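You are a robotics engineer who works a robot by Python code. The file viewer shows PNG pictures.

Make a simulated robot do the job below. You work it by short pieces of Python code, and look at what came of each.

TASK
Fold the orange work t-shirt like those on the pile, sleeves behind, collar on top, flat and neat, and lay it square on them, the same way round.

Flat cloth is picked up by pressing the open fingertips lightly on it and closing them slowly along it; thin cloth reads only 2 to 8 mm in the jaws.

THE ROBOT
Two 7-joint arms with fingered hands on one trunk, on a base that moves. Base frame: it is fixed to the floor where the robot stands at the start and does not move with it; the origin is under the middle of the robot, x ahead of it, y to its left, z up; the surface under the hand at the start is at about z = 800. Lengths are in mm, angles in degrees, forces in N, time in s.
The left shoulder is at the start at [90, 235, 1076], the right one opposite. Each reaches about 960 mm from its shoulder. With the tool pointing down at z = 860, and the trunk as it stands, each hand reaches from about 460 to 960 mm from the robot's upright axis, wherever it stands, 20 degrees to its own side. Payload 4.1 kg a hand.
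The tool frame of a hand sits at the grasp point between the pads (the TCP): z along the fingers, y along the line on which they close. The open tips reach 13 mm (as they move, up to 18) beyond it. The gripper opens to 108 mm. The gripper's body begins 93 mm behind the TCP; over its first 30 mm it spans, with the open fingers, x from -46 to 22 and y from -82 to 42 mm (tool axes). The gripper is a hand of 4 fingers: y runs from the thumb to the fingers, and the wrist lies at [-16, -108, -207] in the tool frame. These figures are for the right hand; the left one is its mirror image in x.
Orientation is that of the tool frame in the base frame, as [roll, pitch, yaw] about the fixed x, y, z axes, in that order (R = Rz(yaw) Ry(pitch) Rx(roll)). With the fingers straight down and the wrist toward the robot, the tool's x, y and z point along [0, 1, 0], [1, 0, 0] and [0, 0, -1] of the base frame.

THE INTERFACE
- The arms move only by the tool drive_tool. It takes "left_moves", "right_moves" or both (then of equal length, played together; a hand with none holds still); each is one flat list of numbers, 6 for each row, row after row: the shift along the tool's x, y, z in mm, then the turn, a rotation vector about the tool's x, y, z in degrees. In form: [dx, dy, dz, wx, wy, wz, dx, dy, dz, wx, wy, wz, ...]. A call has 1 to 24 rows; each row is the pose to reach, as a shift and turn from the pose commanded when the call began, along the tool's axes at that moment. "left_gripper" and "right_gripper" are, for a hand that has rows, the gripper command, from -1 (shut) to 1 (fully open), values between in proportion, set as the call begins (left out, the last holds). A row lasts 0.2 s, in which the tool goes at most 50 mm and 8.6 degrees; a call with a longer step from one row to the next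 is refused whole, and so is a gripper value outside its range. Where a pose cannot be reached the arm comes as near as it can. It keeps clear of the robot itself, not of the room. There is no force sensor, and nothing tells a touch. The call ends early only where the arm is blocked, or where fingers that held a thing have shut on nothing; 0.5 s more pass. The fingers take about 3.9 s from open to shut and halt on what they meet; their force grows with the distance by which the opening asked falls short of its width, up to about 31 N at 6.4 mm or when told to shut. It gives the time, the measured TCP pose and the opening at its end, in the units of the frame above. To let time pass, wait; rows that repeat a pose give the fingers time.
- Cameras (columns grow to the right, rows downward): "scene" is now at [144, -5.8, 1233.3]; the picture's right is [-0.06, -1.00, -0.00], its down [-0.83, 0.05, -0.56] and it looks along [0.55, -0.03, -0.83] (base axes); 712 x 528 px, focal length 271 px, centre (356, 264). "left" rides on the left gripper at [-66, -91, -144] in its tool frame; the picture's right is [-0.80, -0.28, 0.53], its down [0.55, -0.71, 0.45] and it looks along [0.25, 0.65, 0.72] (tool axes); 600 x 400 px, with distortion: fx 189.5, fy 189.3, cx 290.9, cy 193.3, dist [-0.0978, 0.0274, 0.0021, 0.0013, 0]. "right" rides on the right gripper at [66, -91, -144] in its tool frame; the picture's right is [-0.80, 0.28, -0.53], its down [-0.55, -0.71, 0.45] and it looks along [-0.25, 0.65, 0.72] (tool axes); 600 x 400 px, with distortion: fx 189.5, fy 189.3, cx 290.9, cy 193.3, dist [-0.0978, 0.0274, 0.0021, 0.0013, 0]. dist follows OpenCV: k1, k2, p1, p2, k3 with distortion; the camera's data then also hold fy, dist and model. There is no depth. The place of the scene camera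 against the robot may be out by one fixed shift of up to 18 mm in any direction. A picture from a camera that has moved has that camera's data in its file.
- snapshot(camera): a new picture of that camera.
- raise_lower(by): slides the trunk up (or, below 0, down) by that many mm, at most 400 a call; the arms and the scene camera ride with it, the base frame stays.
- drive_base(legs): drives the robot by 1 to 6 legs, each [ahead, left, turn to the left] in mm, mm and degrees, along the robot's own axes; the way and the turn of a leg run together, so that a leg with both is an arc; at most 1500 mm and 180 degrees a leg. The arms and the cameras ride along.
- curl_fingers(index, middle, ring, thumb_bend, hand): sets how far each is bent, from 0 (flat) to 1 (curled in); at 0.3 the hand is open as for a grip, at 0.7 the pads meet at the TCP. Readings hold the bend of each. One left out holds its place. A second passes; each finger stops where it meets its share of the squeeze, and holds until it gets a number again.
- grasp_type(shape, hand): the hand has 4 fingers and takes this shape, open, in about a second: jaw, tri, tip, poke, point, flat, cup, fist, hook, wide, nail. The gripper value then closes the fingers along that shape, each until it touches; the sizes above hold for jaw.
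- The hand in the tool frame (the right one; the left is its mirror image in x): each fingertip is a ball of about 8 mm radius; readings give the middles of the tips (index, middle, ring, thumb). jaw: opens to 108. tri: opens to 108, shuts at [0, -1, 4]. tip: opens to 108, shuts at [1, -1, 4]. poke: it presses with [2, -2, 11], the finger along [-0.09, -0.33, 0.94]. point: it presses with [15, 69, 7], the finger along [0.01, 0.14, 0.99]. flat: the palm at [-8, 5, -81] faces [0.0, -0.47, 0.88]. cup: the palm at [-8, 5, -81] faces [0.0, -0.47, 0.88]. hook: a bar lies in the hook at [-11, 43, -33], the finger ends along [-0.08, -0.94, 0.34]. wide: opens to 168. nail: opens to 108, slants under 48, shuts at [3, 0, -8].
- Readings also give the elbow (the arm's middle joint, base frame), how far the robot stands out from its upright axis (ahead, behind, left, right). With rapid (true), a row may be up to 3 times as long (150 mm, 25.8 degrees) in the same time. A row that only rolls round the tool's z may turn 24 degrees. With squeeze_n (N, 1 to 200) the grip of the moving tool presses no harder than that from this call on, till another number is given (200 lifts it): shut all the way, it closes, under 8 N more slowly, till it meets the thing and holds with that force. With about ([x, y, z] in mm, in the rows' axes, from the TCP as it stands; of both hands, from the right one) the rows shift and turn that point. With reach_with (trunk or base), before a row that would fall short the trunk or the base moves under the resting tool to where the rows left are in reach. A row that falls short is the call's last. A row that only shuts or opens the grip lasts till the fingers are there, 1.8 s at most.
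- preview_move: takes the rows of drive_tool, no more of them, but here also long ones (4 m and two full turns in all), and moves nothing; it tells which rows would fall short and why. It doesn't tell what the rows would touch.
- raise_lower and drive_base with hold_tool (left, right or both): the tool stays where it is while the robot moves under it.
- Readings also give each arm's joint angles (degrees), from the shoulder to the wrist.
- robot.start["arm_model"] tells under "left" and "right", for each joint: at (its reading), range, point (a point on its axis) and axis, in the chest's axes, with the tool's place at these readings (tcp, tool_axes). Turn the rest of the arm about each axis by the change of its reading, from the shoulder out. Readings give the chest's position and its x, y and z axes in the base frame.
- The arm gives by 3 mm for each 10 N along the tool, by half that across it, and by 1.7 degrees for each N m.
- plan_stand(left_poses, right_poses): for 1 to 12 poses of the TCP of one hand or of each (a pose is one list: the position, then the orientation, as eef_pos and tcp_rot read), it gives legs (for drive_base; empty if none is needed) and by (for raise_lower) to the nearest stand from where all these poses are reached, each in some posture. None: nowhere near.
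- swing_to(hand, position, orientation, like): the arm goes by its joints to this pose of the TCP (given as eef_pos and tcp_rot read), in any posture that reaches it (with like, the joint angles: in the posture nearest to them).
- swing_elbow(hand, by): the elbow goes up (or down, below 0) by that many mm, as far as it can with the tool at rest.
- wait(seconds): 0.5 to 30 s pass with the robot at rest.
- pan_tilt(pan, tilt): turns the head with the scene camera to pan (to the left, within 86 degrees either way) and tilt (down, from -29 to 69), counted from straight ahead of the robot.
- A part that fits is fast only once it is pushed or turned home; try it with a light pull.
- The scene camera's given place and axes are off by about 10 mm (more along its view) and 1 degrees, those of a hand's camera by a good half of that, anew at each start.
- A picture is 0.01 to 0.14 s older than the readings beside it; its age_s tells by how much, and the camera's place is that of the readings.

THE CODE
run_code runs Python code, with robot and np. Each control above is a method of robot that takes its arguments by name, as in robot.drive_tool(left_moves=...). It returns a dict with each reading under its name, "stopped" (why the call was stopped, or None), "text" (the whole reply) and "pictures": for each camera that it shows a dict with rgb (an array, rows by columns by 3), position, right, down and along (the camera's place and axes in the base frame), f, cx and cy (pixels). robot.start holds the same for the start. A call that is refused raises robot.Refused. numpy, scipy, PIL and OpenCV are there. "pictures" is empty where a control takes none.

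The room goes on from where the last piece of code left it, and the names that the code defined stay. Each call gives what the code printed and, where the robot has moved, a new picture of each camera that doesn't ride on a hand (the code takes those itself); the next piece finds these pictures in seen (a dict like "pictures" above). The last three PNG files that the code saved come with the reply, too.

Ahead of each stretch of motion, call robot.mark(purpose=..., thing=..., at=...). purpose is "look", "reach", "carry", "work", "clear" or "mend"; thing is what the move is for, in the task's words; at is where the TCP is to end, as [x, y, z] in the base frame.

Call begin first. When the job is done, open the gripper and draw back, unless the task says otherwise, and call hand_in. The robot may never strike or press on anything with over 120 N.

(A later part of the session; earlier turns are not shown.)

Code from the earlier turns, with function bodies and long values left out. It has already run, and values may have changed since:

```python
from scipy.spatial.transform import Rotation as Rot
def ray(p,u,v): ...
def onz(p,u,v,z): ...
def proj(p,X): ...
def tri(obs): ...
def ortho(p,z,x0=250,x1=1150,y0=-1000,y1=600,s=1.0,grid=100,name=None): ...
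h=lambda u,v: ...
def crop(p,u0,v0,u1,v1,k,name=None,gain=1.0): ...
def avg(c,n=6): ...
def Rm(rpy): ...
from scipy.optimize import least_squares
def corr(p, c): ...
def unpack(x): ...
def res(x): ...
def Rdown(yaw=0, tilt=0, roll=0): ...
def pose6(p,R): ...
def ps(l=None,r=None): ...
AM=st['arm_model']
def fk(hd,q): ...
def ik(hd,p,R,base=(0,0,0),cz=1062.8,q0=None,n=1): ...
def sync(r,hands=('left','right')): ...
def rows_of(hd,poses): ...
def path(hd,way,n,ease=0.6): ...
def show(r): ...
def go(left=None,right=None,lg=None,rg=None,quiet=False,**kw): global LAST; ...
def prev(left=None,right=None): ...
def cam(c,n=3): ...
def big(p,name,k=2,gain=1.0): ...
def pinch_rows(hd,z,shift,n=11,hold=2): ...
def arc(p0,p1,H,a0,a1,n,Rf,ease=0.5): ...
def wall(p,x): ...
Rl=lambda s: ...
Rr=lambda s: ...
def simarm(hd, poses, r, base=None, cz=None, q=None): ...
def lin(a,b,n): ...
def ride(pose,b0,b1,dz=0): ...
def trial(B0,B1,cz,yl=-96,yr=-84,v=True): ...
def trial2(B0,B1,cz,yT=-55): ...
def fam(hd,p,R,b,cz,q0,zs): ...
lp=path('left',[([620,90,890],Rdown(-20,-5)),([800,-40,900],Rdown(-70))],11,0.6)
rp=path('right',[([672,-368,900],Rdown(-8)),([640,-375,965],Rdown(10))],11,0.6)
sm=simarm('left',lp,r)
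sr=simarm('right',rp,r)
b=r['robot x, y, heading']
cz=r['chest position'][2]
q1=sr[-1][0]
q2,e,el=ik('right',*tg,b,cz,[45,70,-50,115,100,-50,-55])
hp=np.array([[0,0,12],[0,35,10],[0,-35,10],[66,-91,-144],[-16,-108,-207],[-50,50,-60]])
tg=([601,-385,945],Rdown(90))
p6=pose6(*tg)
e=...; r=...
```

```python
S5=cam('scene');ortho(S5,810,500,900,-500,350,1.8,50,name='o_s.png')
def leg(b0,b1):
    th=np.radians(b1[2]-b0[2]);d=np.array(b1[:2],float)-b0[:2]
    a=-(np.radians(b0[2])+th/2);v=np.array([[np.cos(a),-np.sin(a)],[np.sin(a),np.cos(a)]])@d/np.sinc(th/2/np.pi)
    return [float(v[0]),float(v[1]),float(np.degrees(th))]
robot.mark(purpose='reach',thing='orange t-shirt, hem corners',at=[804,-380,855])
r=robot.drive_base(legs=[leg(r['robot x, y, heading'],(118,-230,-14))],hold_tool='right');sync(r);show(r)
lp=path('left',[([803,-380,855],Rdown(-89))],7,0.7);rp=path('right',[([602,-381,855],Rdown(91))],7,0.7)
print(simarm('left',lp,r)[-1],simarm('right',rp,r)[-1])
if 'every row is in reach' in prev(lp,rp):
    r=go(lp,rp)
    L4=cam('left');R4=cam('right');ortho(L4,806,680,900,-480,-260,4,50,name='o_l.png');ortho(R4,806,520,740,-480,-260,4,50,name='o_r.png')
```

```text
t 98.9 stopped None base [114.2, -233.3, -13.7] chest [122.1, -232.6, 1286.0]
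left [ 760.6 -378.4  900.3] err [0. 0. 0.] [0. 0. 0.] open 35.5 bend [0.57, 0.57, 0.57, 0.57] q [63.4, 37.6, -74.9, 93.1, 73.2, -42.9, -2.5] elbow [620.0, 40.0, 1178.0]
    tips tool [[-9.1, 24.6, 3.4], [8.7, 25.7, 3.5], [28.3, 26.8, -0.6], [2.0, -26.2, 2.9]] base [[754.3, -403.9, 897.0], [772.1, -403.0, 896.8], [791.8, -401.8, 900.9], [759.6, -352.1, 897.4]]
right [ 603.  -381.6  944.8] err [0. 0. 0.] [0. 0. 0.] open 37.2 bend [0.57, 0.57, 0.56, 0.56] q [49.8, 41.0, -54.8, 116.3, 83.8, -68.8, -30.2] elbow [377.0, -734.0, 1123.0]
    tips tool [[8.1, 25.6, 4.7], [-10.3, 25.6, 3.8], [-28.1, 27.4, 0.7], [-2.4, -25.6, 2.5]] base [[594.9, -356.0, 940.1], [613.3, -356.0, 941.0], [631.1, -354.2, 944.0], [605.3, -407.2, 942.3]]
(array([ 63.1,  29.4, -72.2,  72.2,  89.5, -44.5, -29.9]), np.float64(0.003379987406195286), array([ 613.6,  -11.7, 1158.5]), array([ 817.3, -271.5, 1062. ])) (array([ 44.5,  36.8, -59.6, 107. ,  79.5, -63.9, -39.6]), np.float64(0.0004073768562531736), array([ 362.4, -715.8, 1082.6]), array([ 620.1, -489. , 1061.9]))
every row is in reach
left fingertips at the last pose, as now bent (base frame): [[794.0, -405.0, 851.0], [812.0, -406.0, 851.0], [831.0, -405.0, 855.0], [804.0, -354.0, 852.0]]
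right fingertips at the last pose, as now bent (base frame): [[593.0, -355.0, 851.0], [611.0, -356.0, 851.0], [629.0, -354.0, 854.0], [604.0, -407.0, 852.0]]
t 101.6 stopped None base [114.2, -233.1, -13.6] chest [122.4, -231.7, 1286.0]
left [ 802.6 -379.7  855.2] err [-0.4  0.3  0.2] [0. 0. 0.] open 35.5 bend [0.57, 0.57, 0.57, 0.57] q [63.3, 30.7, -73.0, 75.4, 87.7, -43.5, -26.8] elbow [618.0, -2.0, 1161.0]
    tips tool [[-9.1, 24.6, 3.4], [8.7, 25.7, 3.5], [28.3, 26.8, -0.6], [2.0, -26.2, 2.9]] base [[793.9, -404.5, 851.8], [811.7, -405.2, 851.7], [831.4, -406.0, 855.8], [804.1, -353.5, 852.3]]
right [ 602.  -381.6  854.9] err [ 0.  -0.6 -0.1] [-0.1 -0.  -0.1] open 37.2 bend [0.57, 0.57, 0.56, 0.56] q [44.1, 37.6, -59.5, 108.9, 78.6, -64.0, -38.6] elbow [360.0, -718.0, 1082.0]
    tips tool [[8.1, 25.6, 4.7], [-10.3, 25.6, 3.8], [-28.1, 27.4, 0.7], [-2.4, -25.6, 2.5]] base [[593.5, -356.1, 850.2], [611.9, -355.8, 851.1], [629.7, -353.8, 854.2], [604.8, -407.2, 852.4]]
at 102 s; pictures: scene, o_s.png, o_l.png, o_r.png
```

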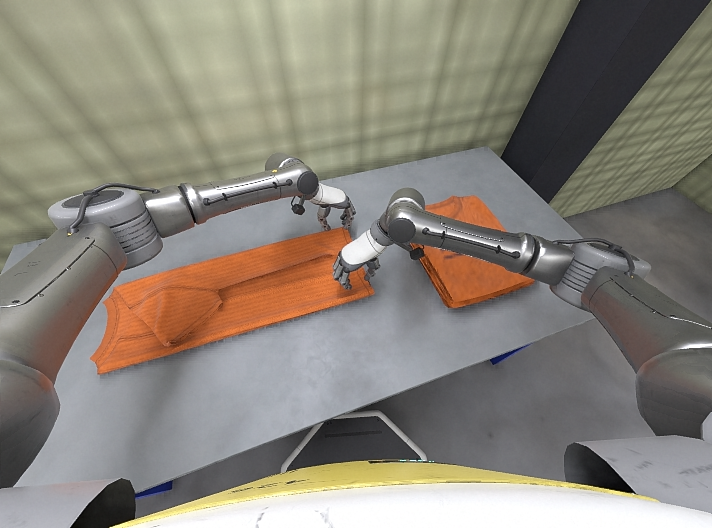

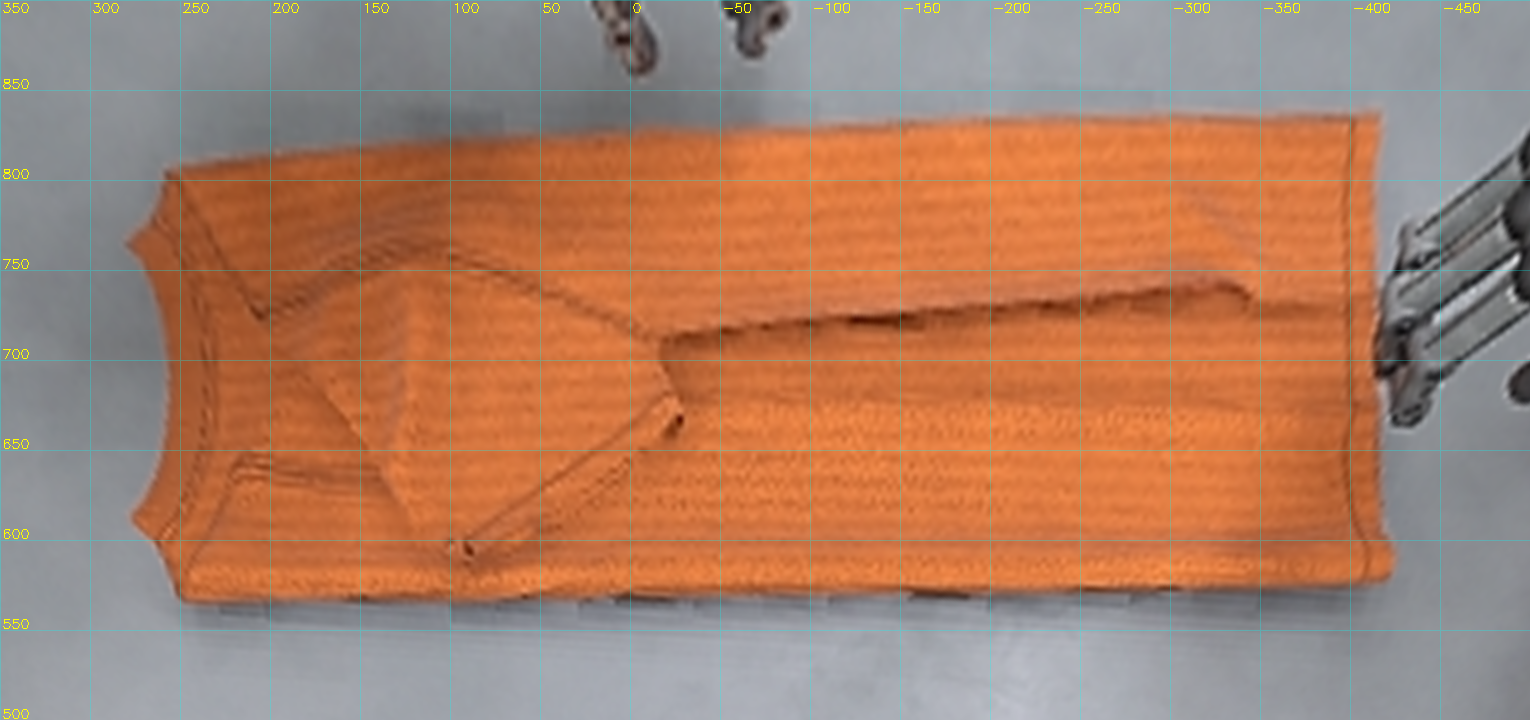

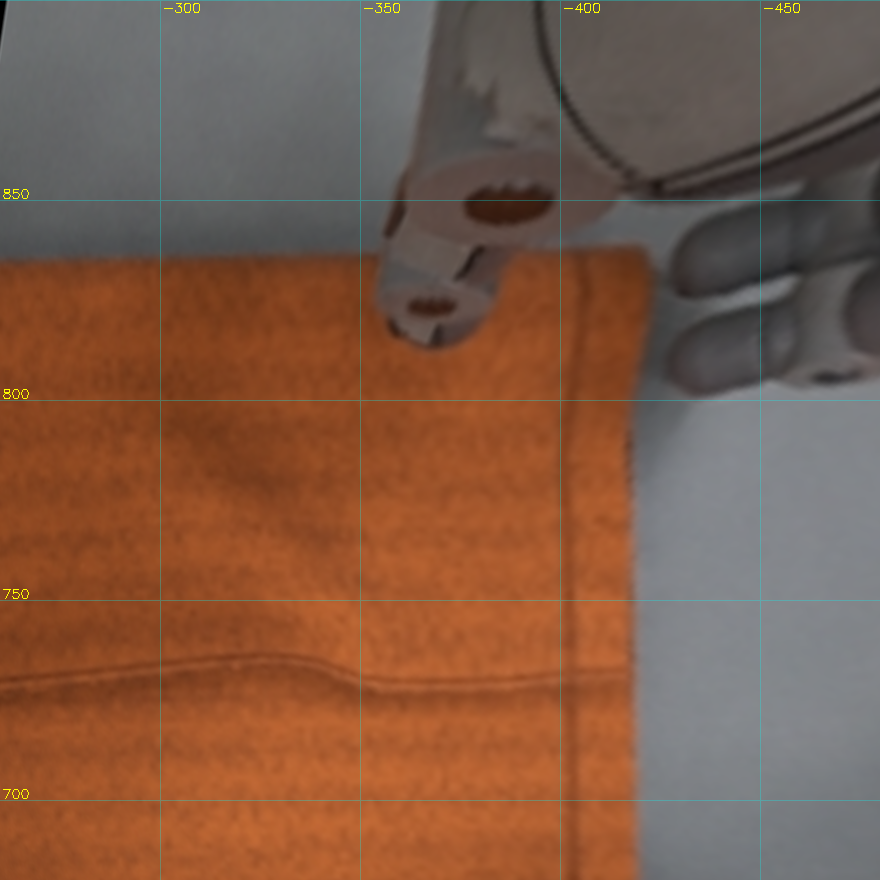

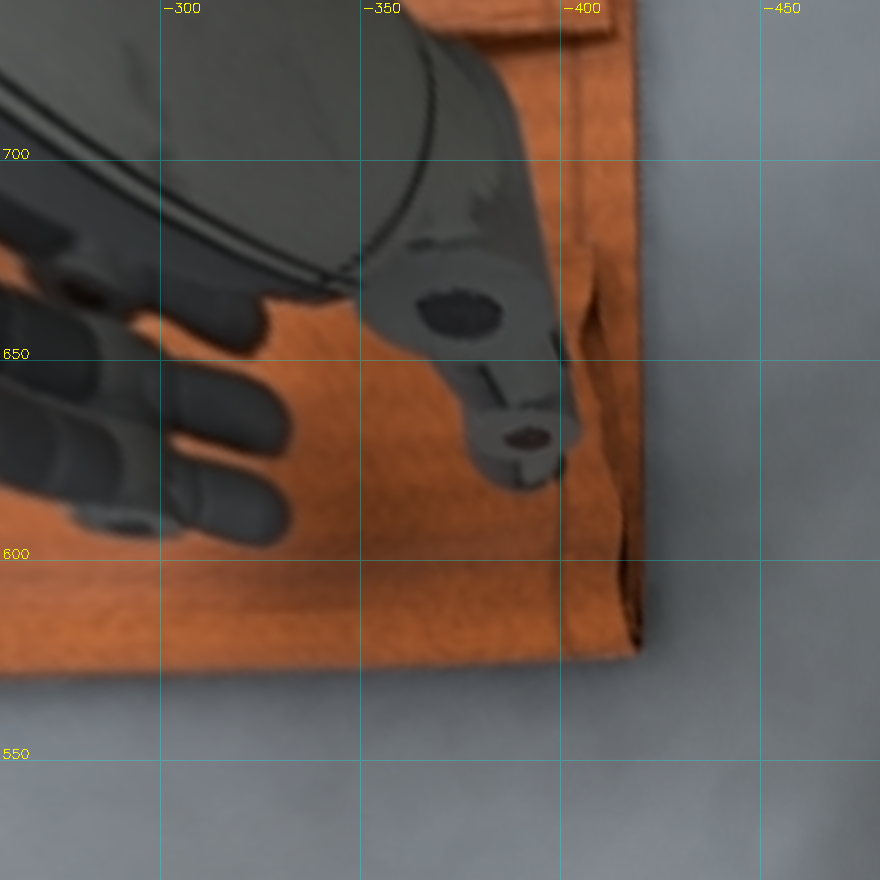

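```python
r=go(path('left',[([802,-382,812.5],Rdown(-89))],5,1),path('right',[([603,-381,812.5],Rdown(91))],5,1))
robot.mark(purpose='work',thing='orange t-shirt, pinch the hem corners',at=[802,-367,812])
r=go(pinch_rows('left',811.5,-16,7,2),pinch_rows('right',811.5,19,7,2),lg=-1,rg=-1)
L3=cam('left');R3=cam('right')
crop(L3,200,130,400,320,5,'c1.png',1.6);crop(R3,180,150,380,330,5,'c2.png',1.6);
```

```text
t 103.1 stopped None base [114.3, -233.2, -13.6] chest [120.4, -231.3, 1286.3]
left [ 801.7 -382.4  816.7] err [-0.3 -0.4  4.2] [-0.3 -0.1  0.1] open 36.1 bend [0.57, 0.57, 0.57, 0.57] q [60.7, 27.1, -72.6, 69.4, 88.1, -42.0, -31.8] elbow [609.0, -18.0, 1137.0]
    tips tool [[-9.1, 24.6, 3.4], [8.7, 25.7, 3.5], [28.3, 26.8, -0.6], [1.6, -26.8, 3.2]] base [[793.1, -407.2, 813.4], [810.9, -407.9, 813.3], [830.5, -408.6, 817.5], [802.8, -355.6, 813.4]]
right [ 602.6 -381.1  815.7] err [-0.4 -0.1  3.2] [-0.1 -0.2 -0.1] open 37.8 bend [0.57, 0.57, 0.56, 0.56] q [42.1, 35.5, -61.2, 104.0, 77.2, -61.7, -42.6] elbow [355.0, -707.0, 1066.0]
    tips tool [[7.9, 24.7, 3.4], [-10.3, 25.6, 3.8], [-28.1, 27.4, 0.7], [-1.9, -26.7, 3.3]] base [[594.3, -356.5, 812.2], [612.5, -355.3, 811.9], [630.3, -353.3, 815.1], [604.9, -407.8, 812.5]]
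t 105.4 stopped None base [114.2, -233.1, -13.6] chest [120.1, -231.1, 1286.1]
left [ 801.2 -366.8  817.1] err [-0.5 -0.8  5.6] [-0.3 -0.1  0.1] open 0.0 bend [0.7, 0.7, 0.71, 0.7] q [60.7, 29.5, -73.7, 71.5, 89.1, -41.2, -31.8] elbow [610.0, -3.1, 1141.0]
    tips tool [[-8.3, 7.4, 5.2], [10.2, 7.0, 3.6], [28.1, 2.1, 0.6], [-0.6, -10.2, 3.8]] base [[793.1, -374.4, 811.9], [811.5, -373.6, 813.6], [829.3, -368.4, 816.6], [800.4, -356.6, 813.2]]
right [ 602.9 -361.7  816. ] err [0.2 0.3 4.5] [-0.3 -0.3 -0. ] open 0.0 bend [0.7, 0.71, 0.71, 0.66] q [42.6, 33.5, -62.1, 103.9, 75.2, -61.7, -40.4] elbow [362.0, -695.0, 1061.0]
    tips tool [[8.8, 0.6, 4.2], [-9.5, 2.9, 4.4], [-28.3, 1.7, 1.7], [-0.4, -14.9, 4.3]] base [[594.1, -361.3, 811.8], [612.4, -358.7, 811.6], [631.2, -359.5, 814.4], [603.6, -376.6, 811.8]]
at 105 s; pictures: scene, c1.png, c2.png
```

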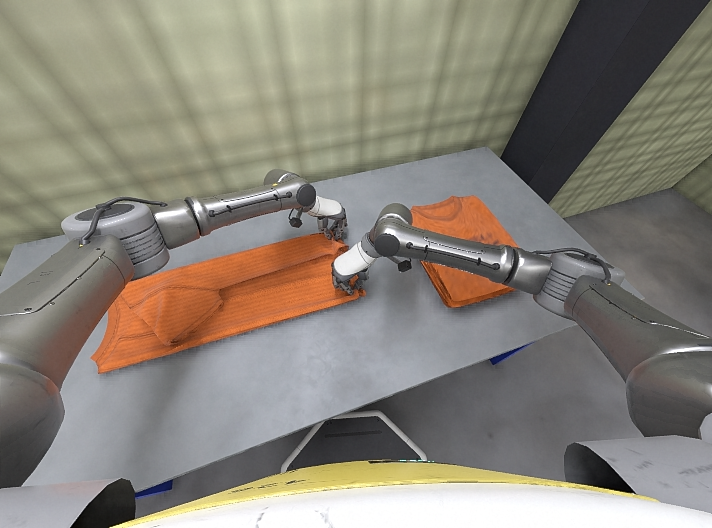

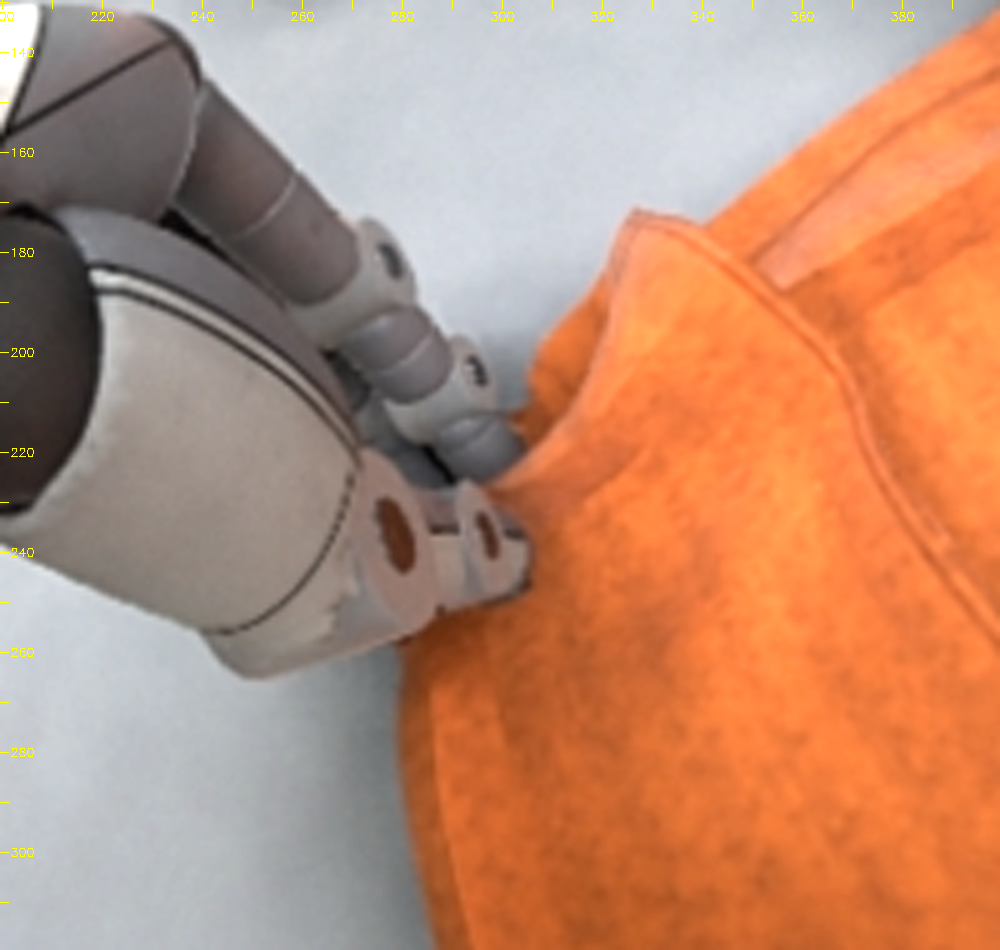

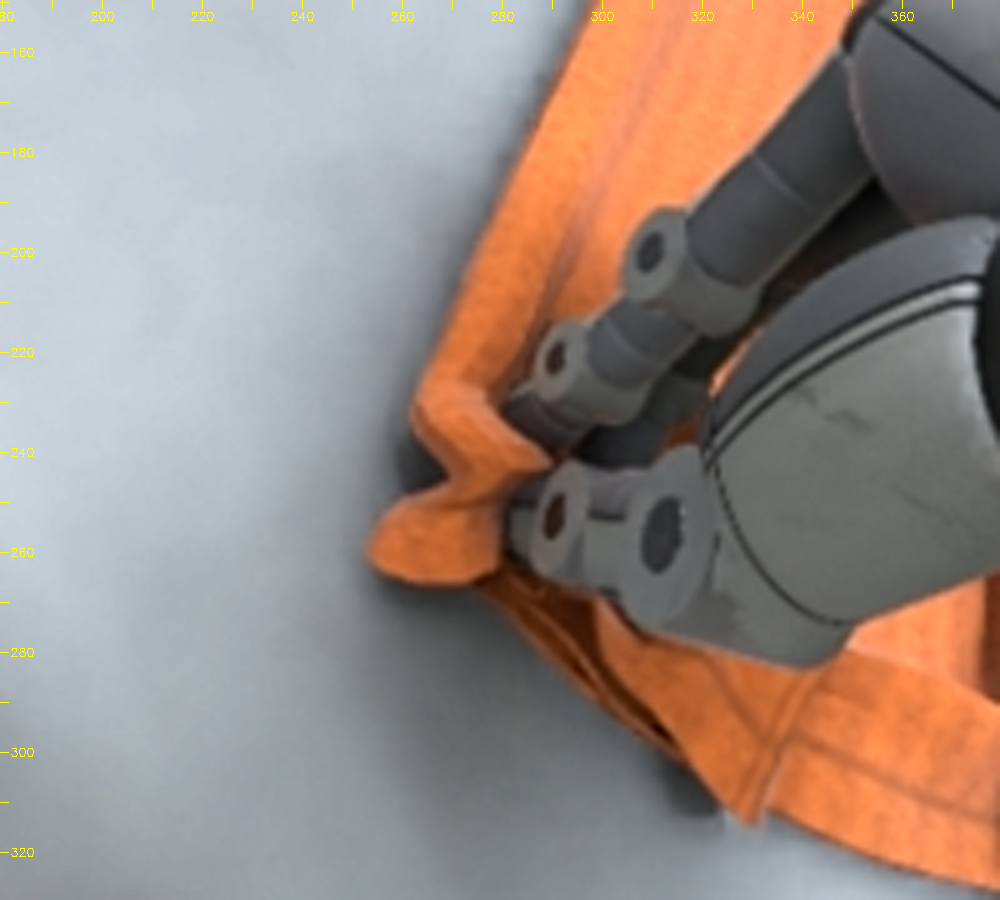

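```python
robot.mark(purpose='work',thing='orange t-shirt, fold the hem up to the shoulders',at=[781,201,845])
lp=path('left',[([801,-352,870],Rdown(-89,1)),([800,-318,940],Rdown(-89,3)),([798,-262,1000],Rdown(-89,5))],11,0.6)
rp=path('right',[([602,-349,870],Rdown(91,-1)),([601,-317,940],Rdown(91,-3)),([599,-263,1000],Rdown(91,-5))],11,0.6)
print(simarm('left',lp,r)[-1],simarm('right',rp,r)[-1])
if 'every row is in reach' in prev(lp,rp):
    r=go(lp,rp)
    S3=cam('scene');L3=cam('left');R3=cam('right');big(L3,'l.png',2,1.2);big(R3,'r.png',2,1.2);crop(S3,80,140,440,390,4,'c1.png')
```

```text
(array([ 64.4,  53.8, -64.5,  96.3,  99.7, -49. , -28.9]), np.float64(0.0008113189552427471), array([ 601. ,  132.5, 1237.8]), array([ 812. , -135.9, 1196.8])) (array([ 60.1,  26.5, -58.6, 114.9,  77.3, -75.3, -13.5]), np.float64(0.0007306778295796646), array([ 454.5, -646.2, 1140.4]), array([ 616.8, -352.5, 1215.5]))
every row is in reach
left fingertips at the last pose, as now bent (base frame): [[789.0, -269.0, 996.0], [807.0, -269.0, 997.0], [825.0, -263.0, 999.0], [796.0, -252.0, 995.0]]
right fingertips at the last pose, as now bent (base frame): [[590.0, -262.0, 996.0], [609.0, -260.0, 996.0], [627.0, -261.0, 999.0], [599.0, -278.0, 997.0]]
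t: 106.1
left_eef_pos: [801.9, -366.8, 818.8]
left_tcp_rot: [179.8, -0.1, 1.1]
left_opening: 0.0
left_shape: jaw
left_bend: [0.69, 0.7, 0.71, 0.7]
left_fingertips: [[-8.3, 7.4, 5.2], [13.0, 7.4, 5.5], [27.9, 0.7, 0.5], [-0.6, -10.2, 3.8]]
left_joint angles: [60.8, 29.7, -73.7, 72.1, 88.9, -41.4, -31.3]
left_elbow: [611.0, -2.0, 1143.0]
right_eef_pos: [603.5, -361.4, 817.0]
right_tcp_rot: [-179.8, 0.3, -179.0]
right_opening: 0.0
right_shape: jaw
right_bend: [0.7, 0.71, 0.71, 0.67]
right_fingertips: [[8.8, 0.6, 4.2], [-10.1, 3.1, 5.5], [-28.3, 1.7, 1.7], [-0.2, -13.9, 3.8]]
right_joint angles: [42.7, 33.5, -62.0, 104.2, 75.2, -61.7, -40.2]
right_elbow: [362.0, -696.0, 1062.0]
left joints allow a turn about the tool's z of: [40.0, -90.0]
right joints allow a turn about the tool's z of: [140.0, -90.0]
trunk travel left (down, up): [-793.0, 147.0]
robot x, y, heading: [114.2, -233.1, -13.6]
stands out: [750.0, 290.0, 410.0, 460.0]
chest position: [121.5, -231.4, 1285.9]
chest axes: [[0.9709, -0.2393, -0.0039], [0.2393, 0.9709, 0.0002], [0.0037, -0.0011, 1.0]]
head pan, tilt: [-3.4, 56.1]
stopped in row 2 (left hand): the arm was blocked; the commanded pose is now the measured one
t 106.1 stopped stopped in row 2 (left hand): the arm was blocked; the commanded pose is now the measured one base [114.2, -233.1, -13.6] chest [121.5, -231.4, 1285.9]
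left [ 801.9 -366.8  818.8] err [   3.9 -104.8 -181.2] [ 4.8 -0.   0.1] open 0.0 bend [0.69, 0.7, 0.71, 0.7] q [60.8, 29.7, -73.7, 72.1, 88.9, -41.4, -31.3] elbow [611.0, -2.0, 1143.0]
    tips tool [[-8.3, 7.4, 5.2], [13.0, 7.4, 5.5], [27.9, 0.7, 0.5], [-0.6, -10.2, 3.8]] base [[793.8, -374.4, 813.6], [815.0, -374.0, 813.3], [829.8, -367.0, 818.4], [801.1, -356.6, 815.0]]
right [ 603.5 -361.4  817. ] err [   4.5  -98.4 -183. ] [ 4.8 -0.2  0. ] open 0.0 bend [0.7, 0.71, 0.71, 0.67] q [42.7, 33.5, -62.0, 104.2, 75.2, -61.7, -40.2] elbow [362.0, -696.0, 1062.0]
    tips tool [[8.8, 0.6, 4.2], [-10.1, 3.1, 5.5], [-28.3, 1.7, 1.7], [-0.2, -13.9, 3.8]] base [[594.7, -361.0, 812.8], [613.6, -358.1, 811.5], [631.8, -359.2, 815.4], [604.0, -375.3, 813.2]]
at 107 s; pictures: scene, l.png, r.png, c1.png
```

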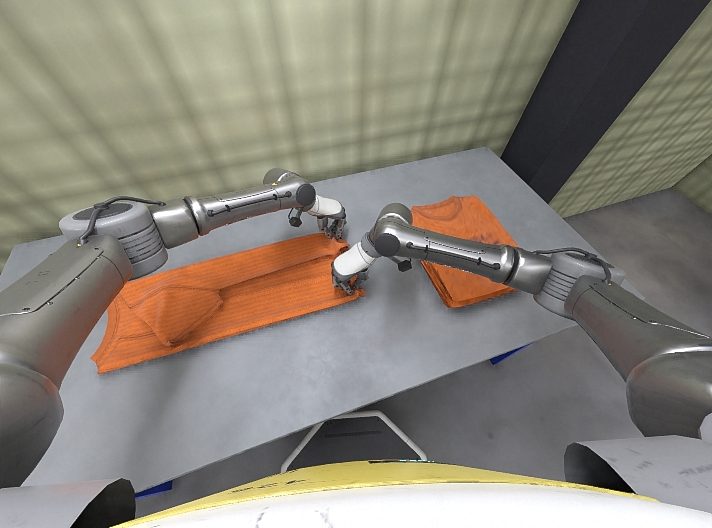

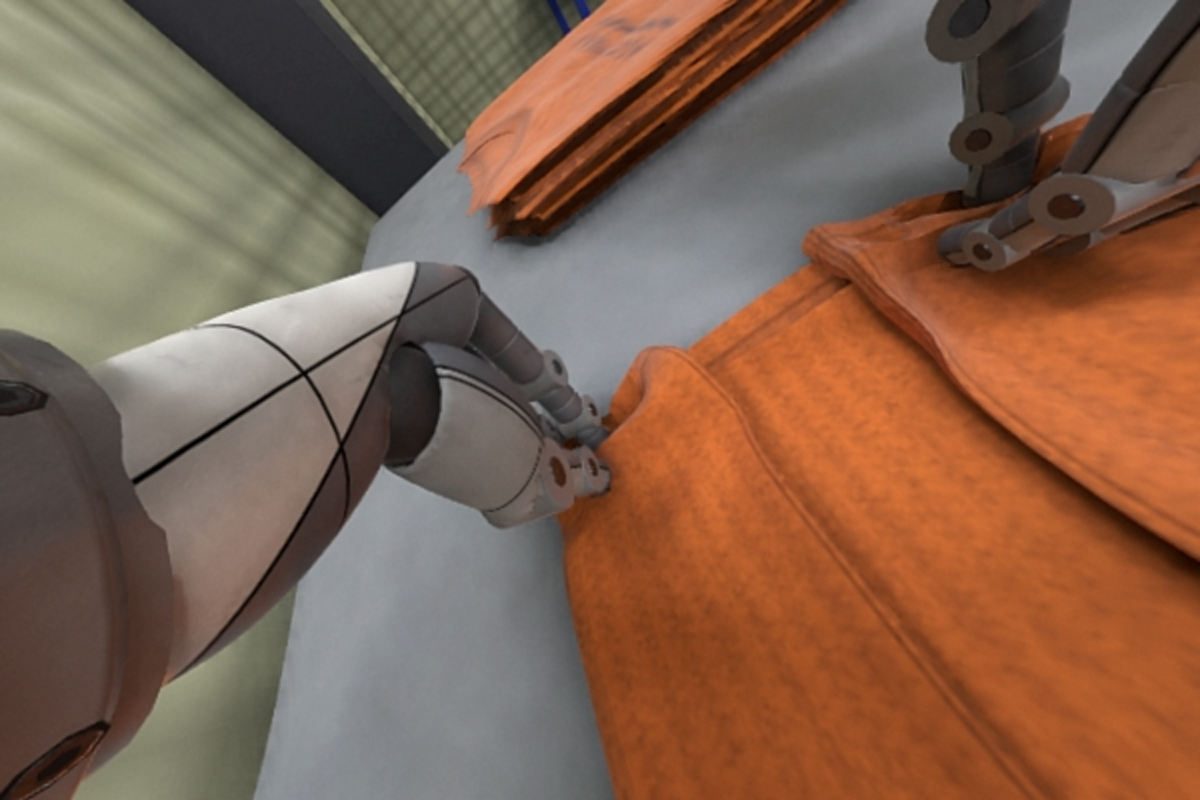

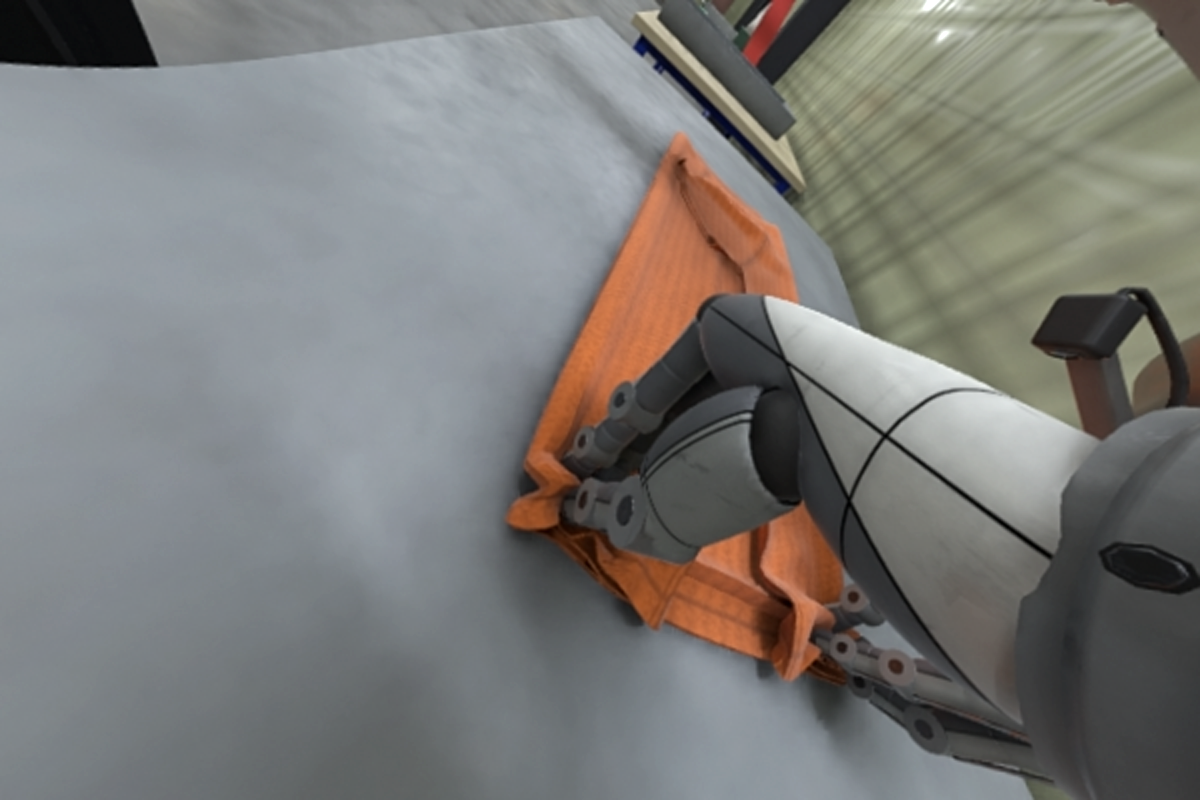

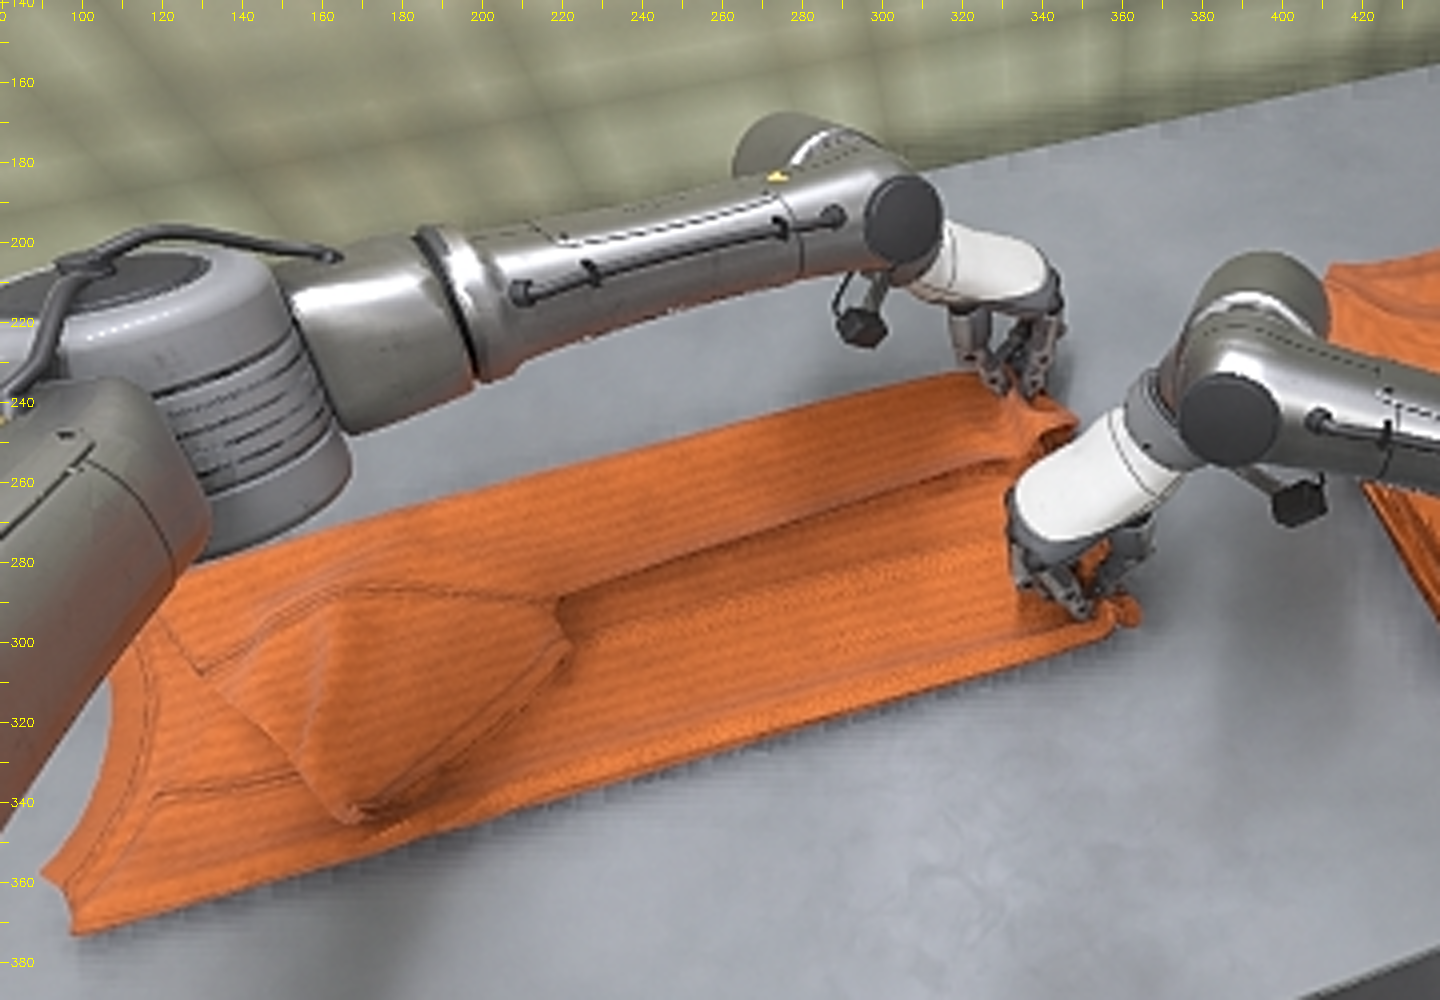

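```python
sync(r)
lp=path('left',[([802,-366,835],Rdown(-89,0)),([801,-352,875],Rdown(-89,1)),([800,-318,940],Rdown(-89,3)),([798,-262,1000],Rdown(-89,5))],11,0.5)
rp=path('right',[([603,-361,834],Rdown(91,0)),([602,-349,875],Rdown(91,-1)),([601,-317,940],Rdown(91,-3)),([599,-263,1000],Rdown(91,-5))],11,0.5)
r=go(lp,rp)
if r['stopped']: sync(r)
S3=cam('scene');L3=cam('left');R3=cam('right');big(L3,'l.png',2,1.2);big(R3,'r.png',2,1.2);crop(S3,80,140,440,390,4,'c1.png');
```

```text
t 109.8 stopped None base [114.2, -233.1, -13.6] chest [122.8, -230.6, 1286.5]
left [ 798.2 -260.9  998.4] err [ 0.2  1.1 -1.6] [-0.   0.1  0. ] open 0.0 bend [0.67, 0.7, 0.72, 0.71] q [63.9, 54.8, -64.2, 98.8, 98.2, -48.4, -26.9] elbow [603.0, 140.0, 1238.0]
    tips tool [[-8.3, 8.1, 5.8], [14.1, 7.6, 5.0], [27.7, -0.3, -0.3], [-0.6, -7.6, 3.2]] base [[790.0, -269.6, 993.3], [812.4, -268.7, 994.1], [825.9, -260.1, 998.6], [797.5, -253.6, 994.6]]
right [ 599.7 -262.7  998.7] err [ 0.7  0.3 -1.3] [ 0.1  0.3 -0. ] open 0.0 bend [0.7, 0.71, 0.71, 0.67] q [59.9, 26.9, -58.6, 116.3, 77.0, -75.5, -12.7] elbow [454.0, -647.0, 1139.0]
    tips tool [[9.0, 2.3, 4.1], [-11.2, 3.7, 4.7], [-28.3, 1.7, 1.7], [-0.2, -13.9, 3.8]] base [[590.6, -260.9, 994.5], [610.8, -259.2, 993.6], [628.0, -260.7, 996.7], [600.1, -276.9, 996.1]]
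at 110 s; pictures: scene, l.png, r.png, c1.png
```

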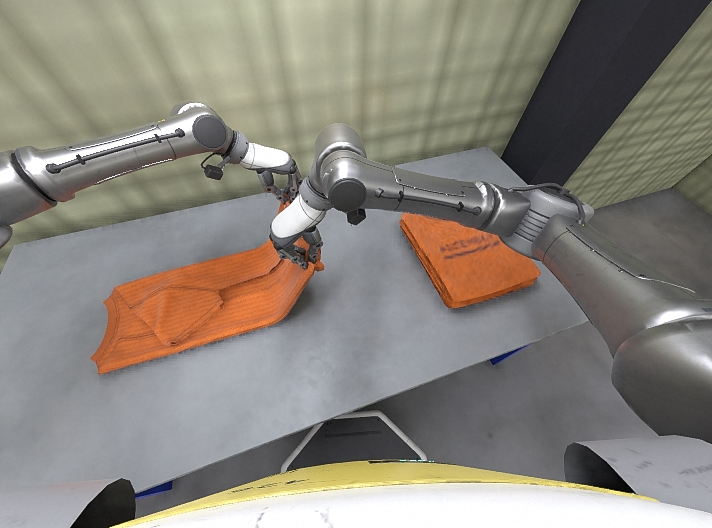

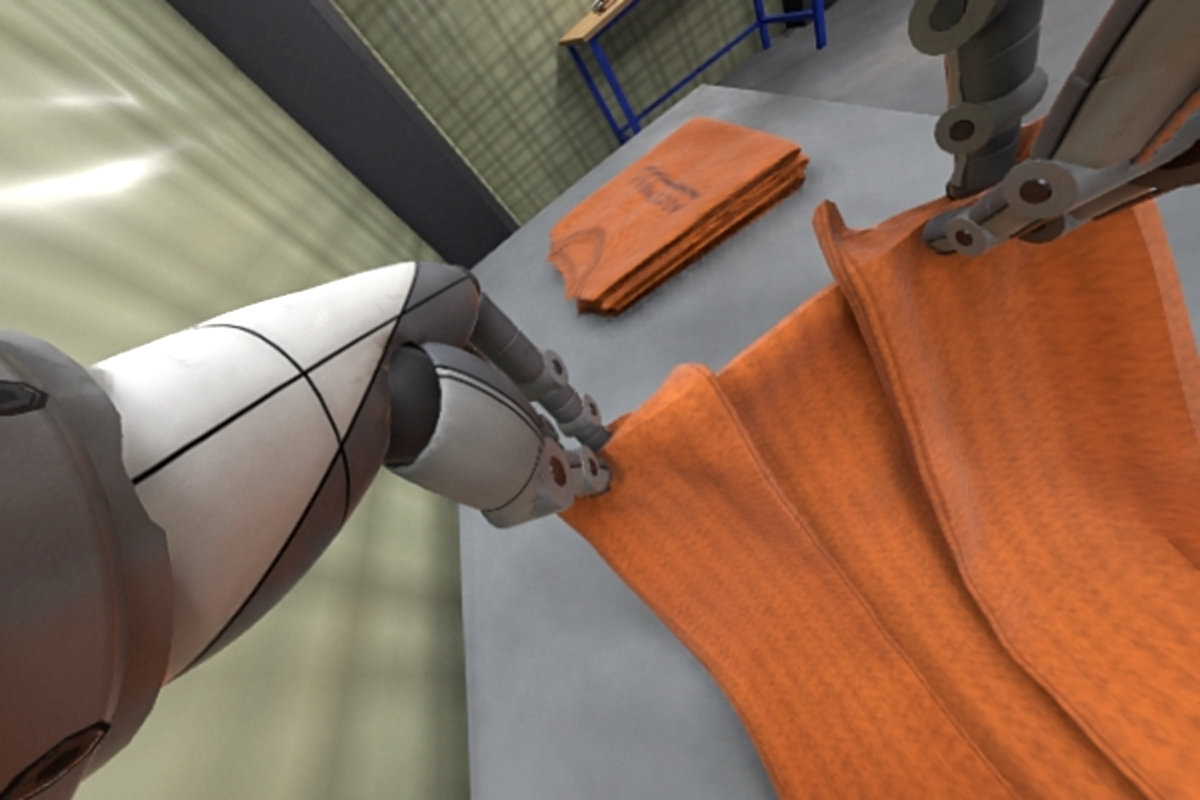

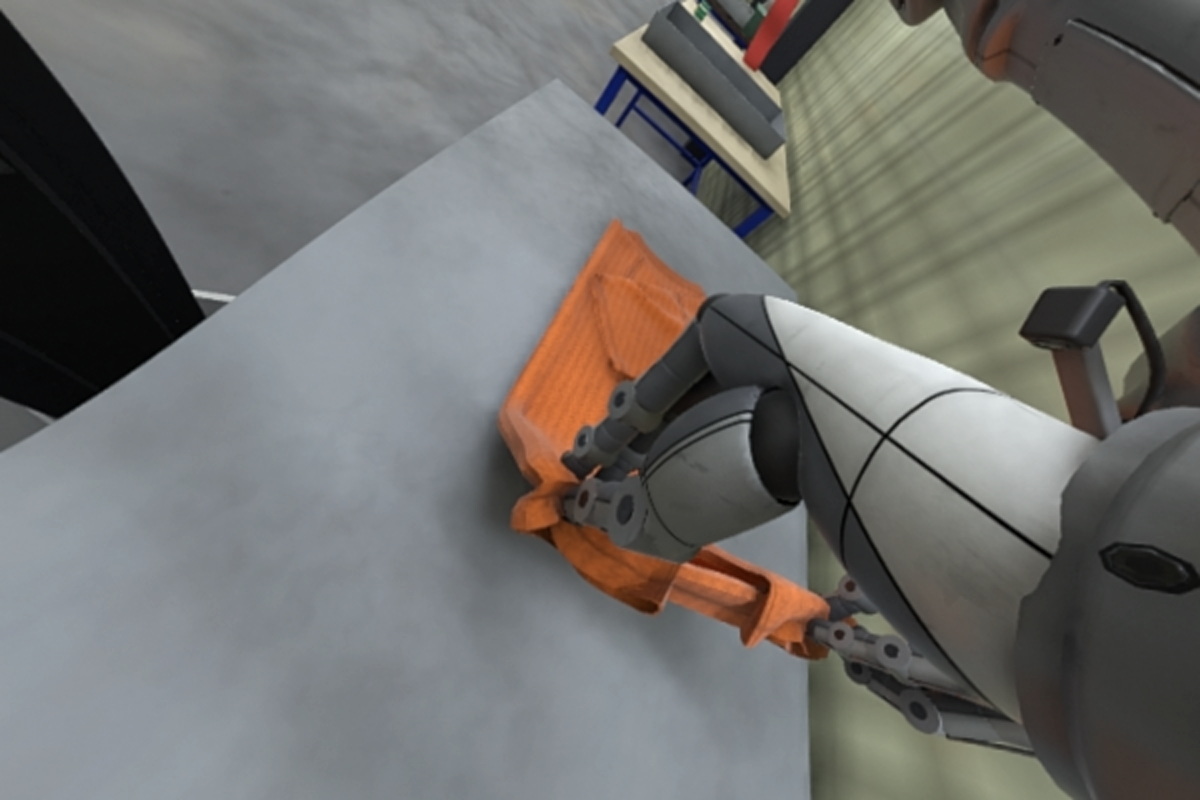

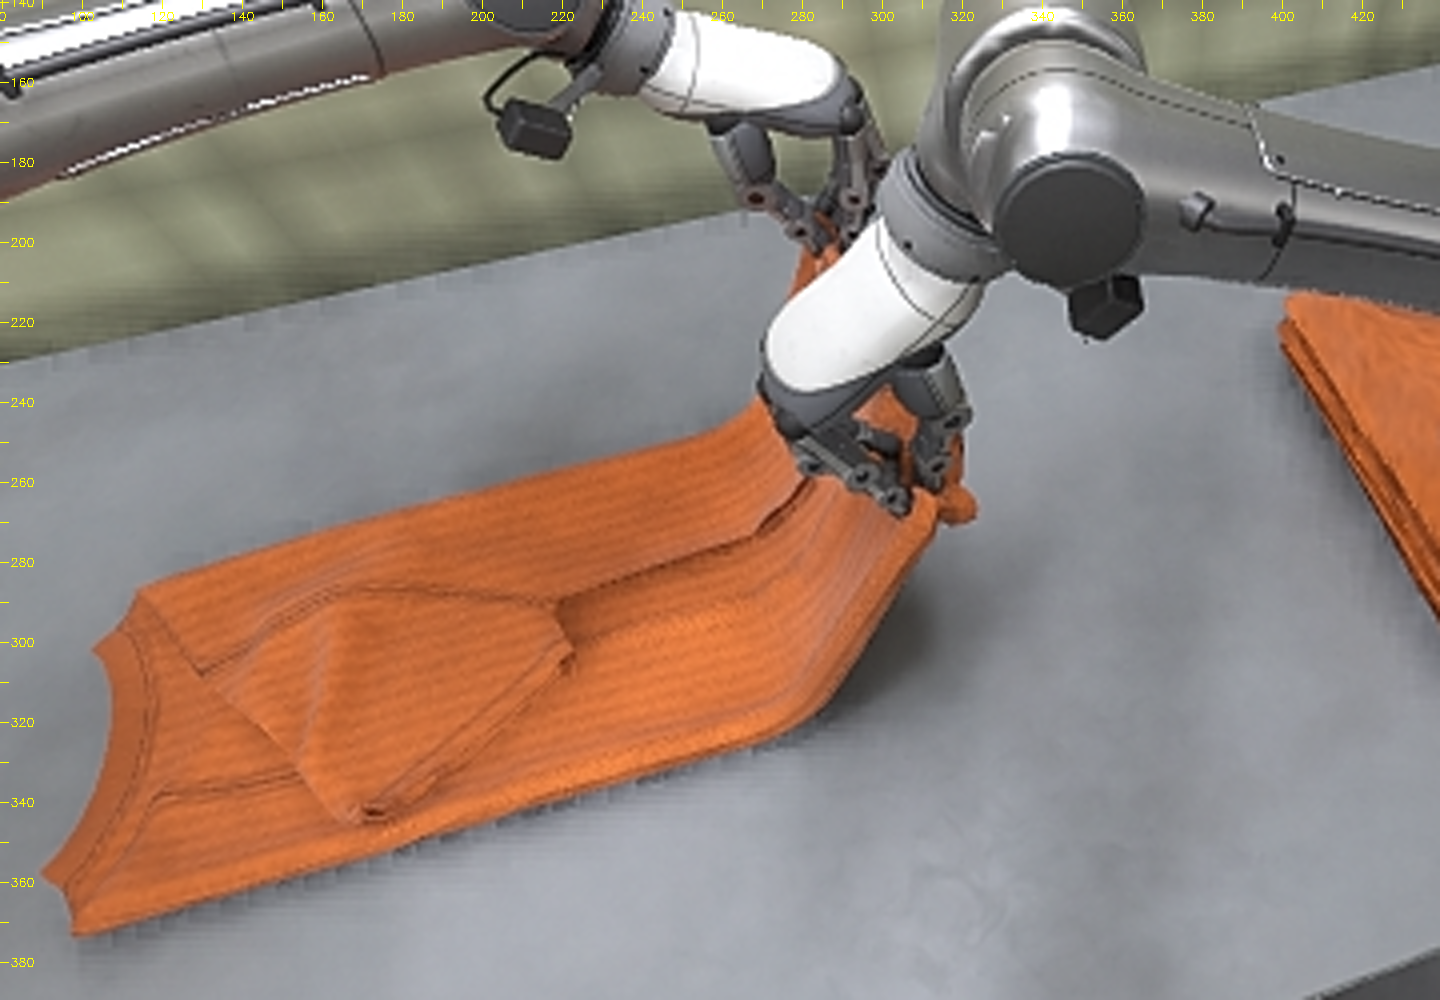

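```python
b=r['robot x, y, heading']
robot.mark(purpose='work',thing='orange t-shirt, fold the hem up to the shoulders',at=[781,201,845])
r=robot.drive_base(legs=[leg(b,(b[0]-11,b[1]+345,b[2]))]);sync(r);show(r)
S3=cam('scene');L3=cam('left');R3=cam('right');big(L3,'l.png',2,1.2);big(R3,'r.png',2,1.2);ortho(S3,810,450,950,-250,350,2,50,name='o_s.png');
```

```text
t 113.2 stopped None base [109.9, 114.5, -14.1] chest [113.6, 117.9, 1286.5]
left [789.1  86.3 998.3] err [0. 0. 0.] [0. 0. 0.] open 0.0 bend [0.67, 0.7, 0.72, 0.71] q [63.9, 54.8, -64.2, 98.8, 98.2, -48.4, -26.9] elbow [594.0, 487.0, 1238.0]
    tips tool [[-8.3, 8.1, 5.8], [14.1, 7.6, 5.0], [27.7, -0.3, -0.3], [-0.6, -7.6, 3.2]] base [[780.9, 77.6, 993.2], [803.3, 78.5, 994.0], [816.8, 87.1, 998.5], [788.4, 93.6, 994.5]]
right [590.2  84.6 998.4] err [0. 0. 0.] [0. 0. 0.] open 0.0 bend [0.7, 0.71, 0.71, 0.67] q [60.0, 26.9, -58.8, 116.5, 76.7, -75.6, -12.5] elbow [445.0, -299.0, 1140.0]
    tips tool [[9.0, 2.3, 4.1], [-11.2, 3.7, 4.7], [-28.3, 1.7, 1.7], [-0.2, -13.9, 3.8]] base [[581.2, 86.4, 994.1], [601.3, 88.0, 993.4], [618.5, 86.6, 996.6], [590.6, 70.4, 995.9]]
at 113 s; pictures: scene, l.png, r.png, o_s.png
```

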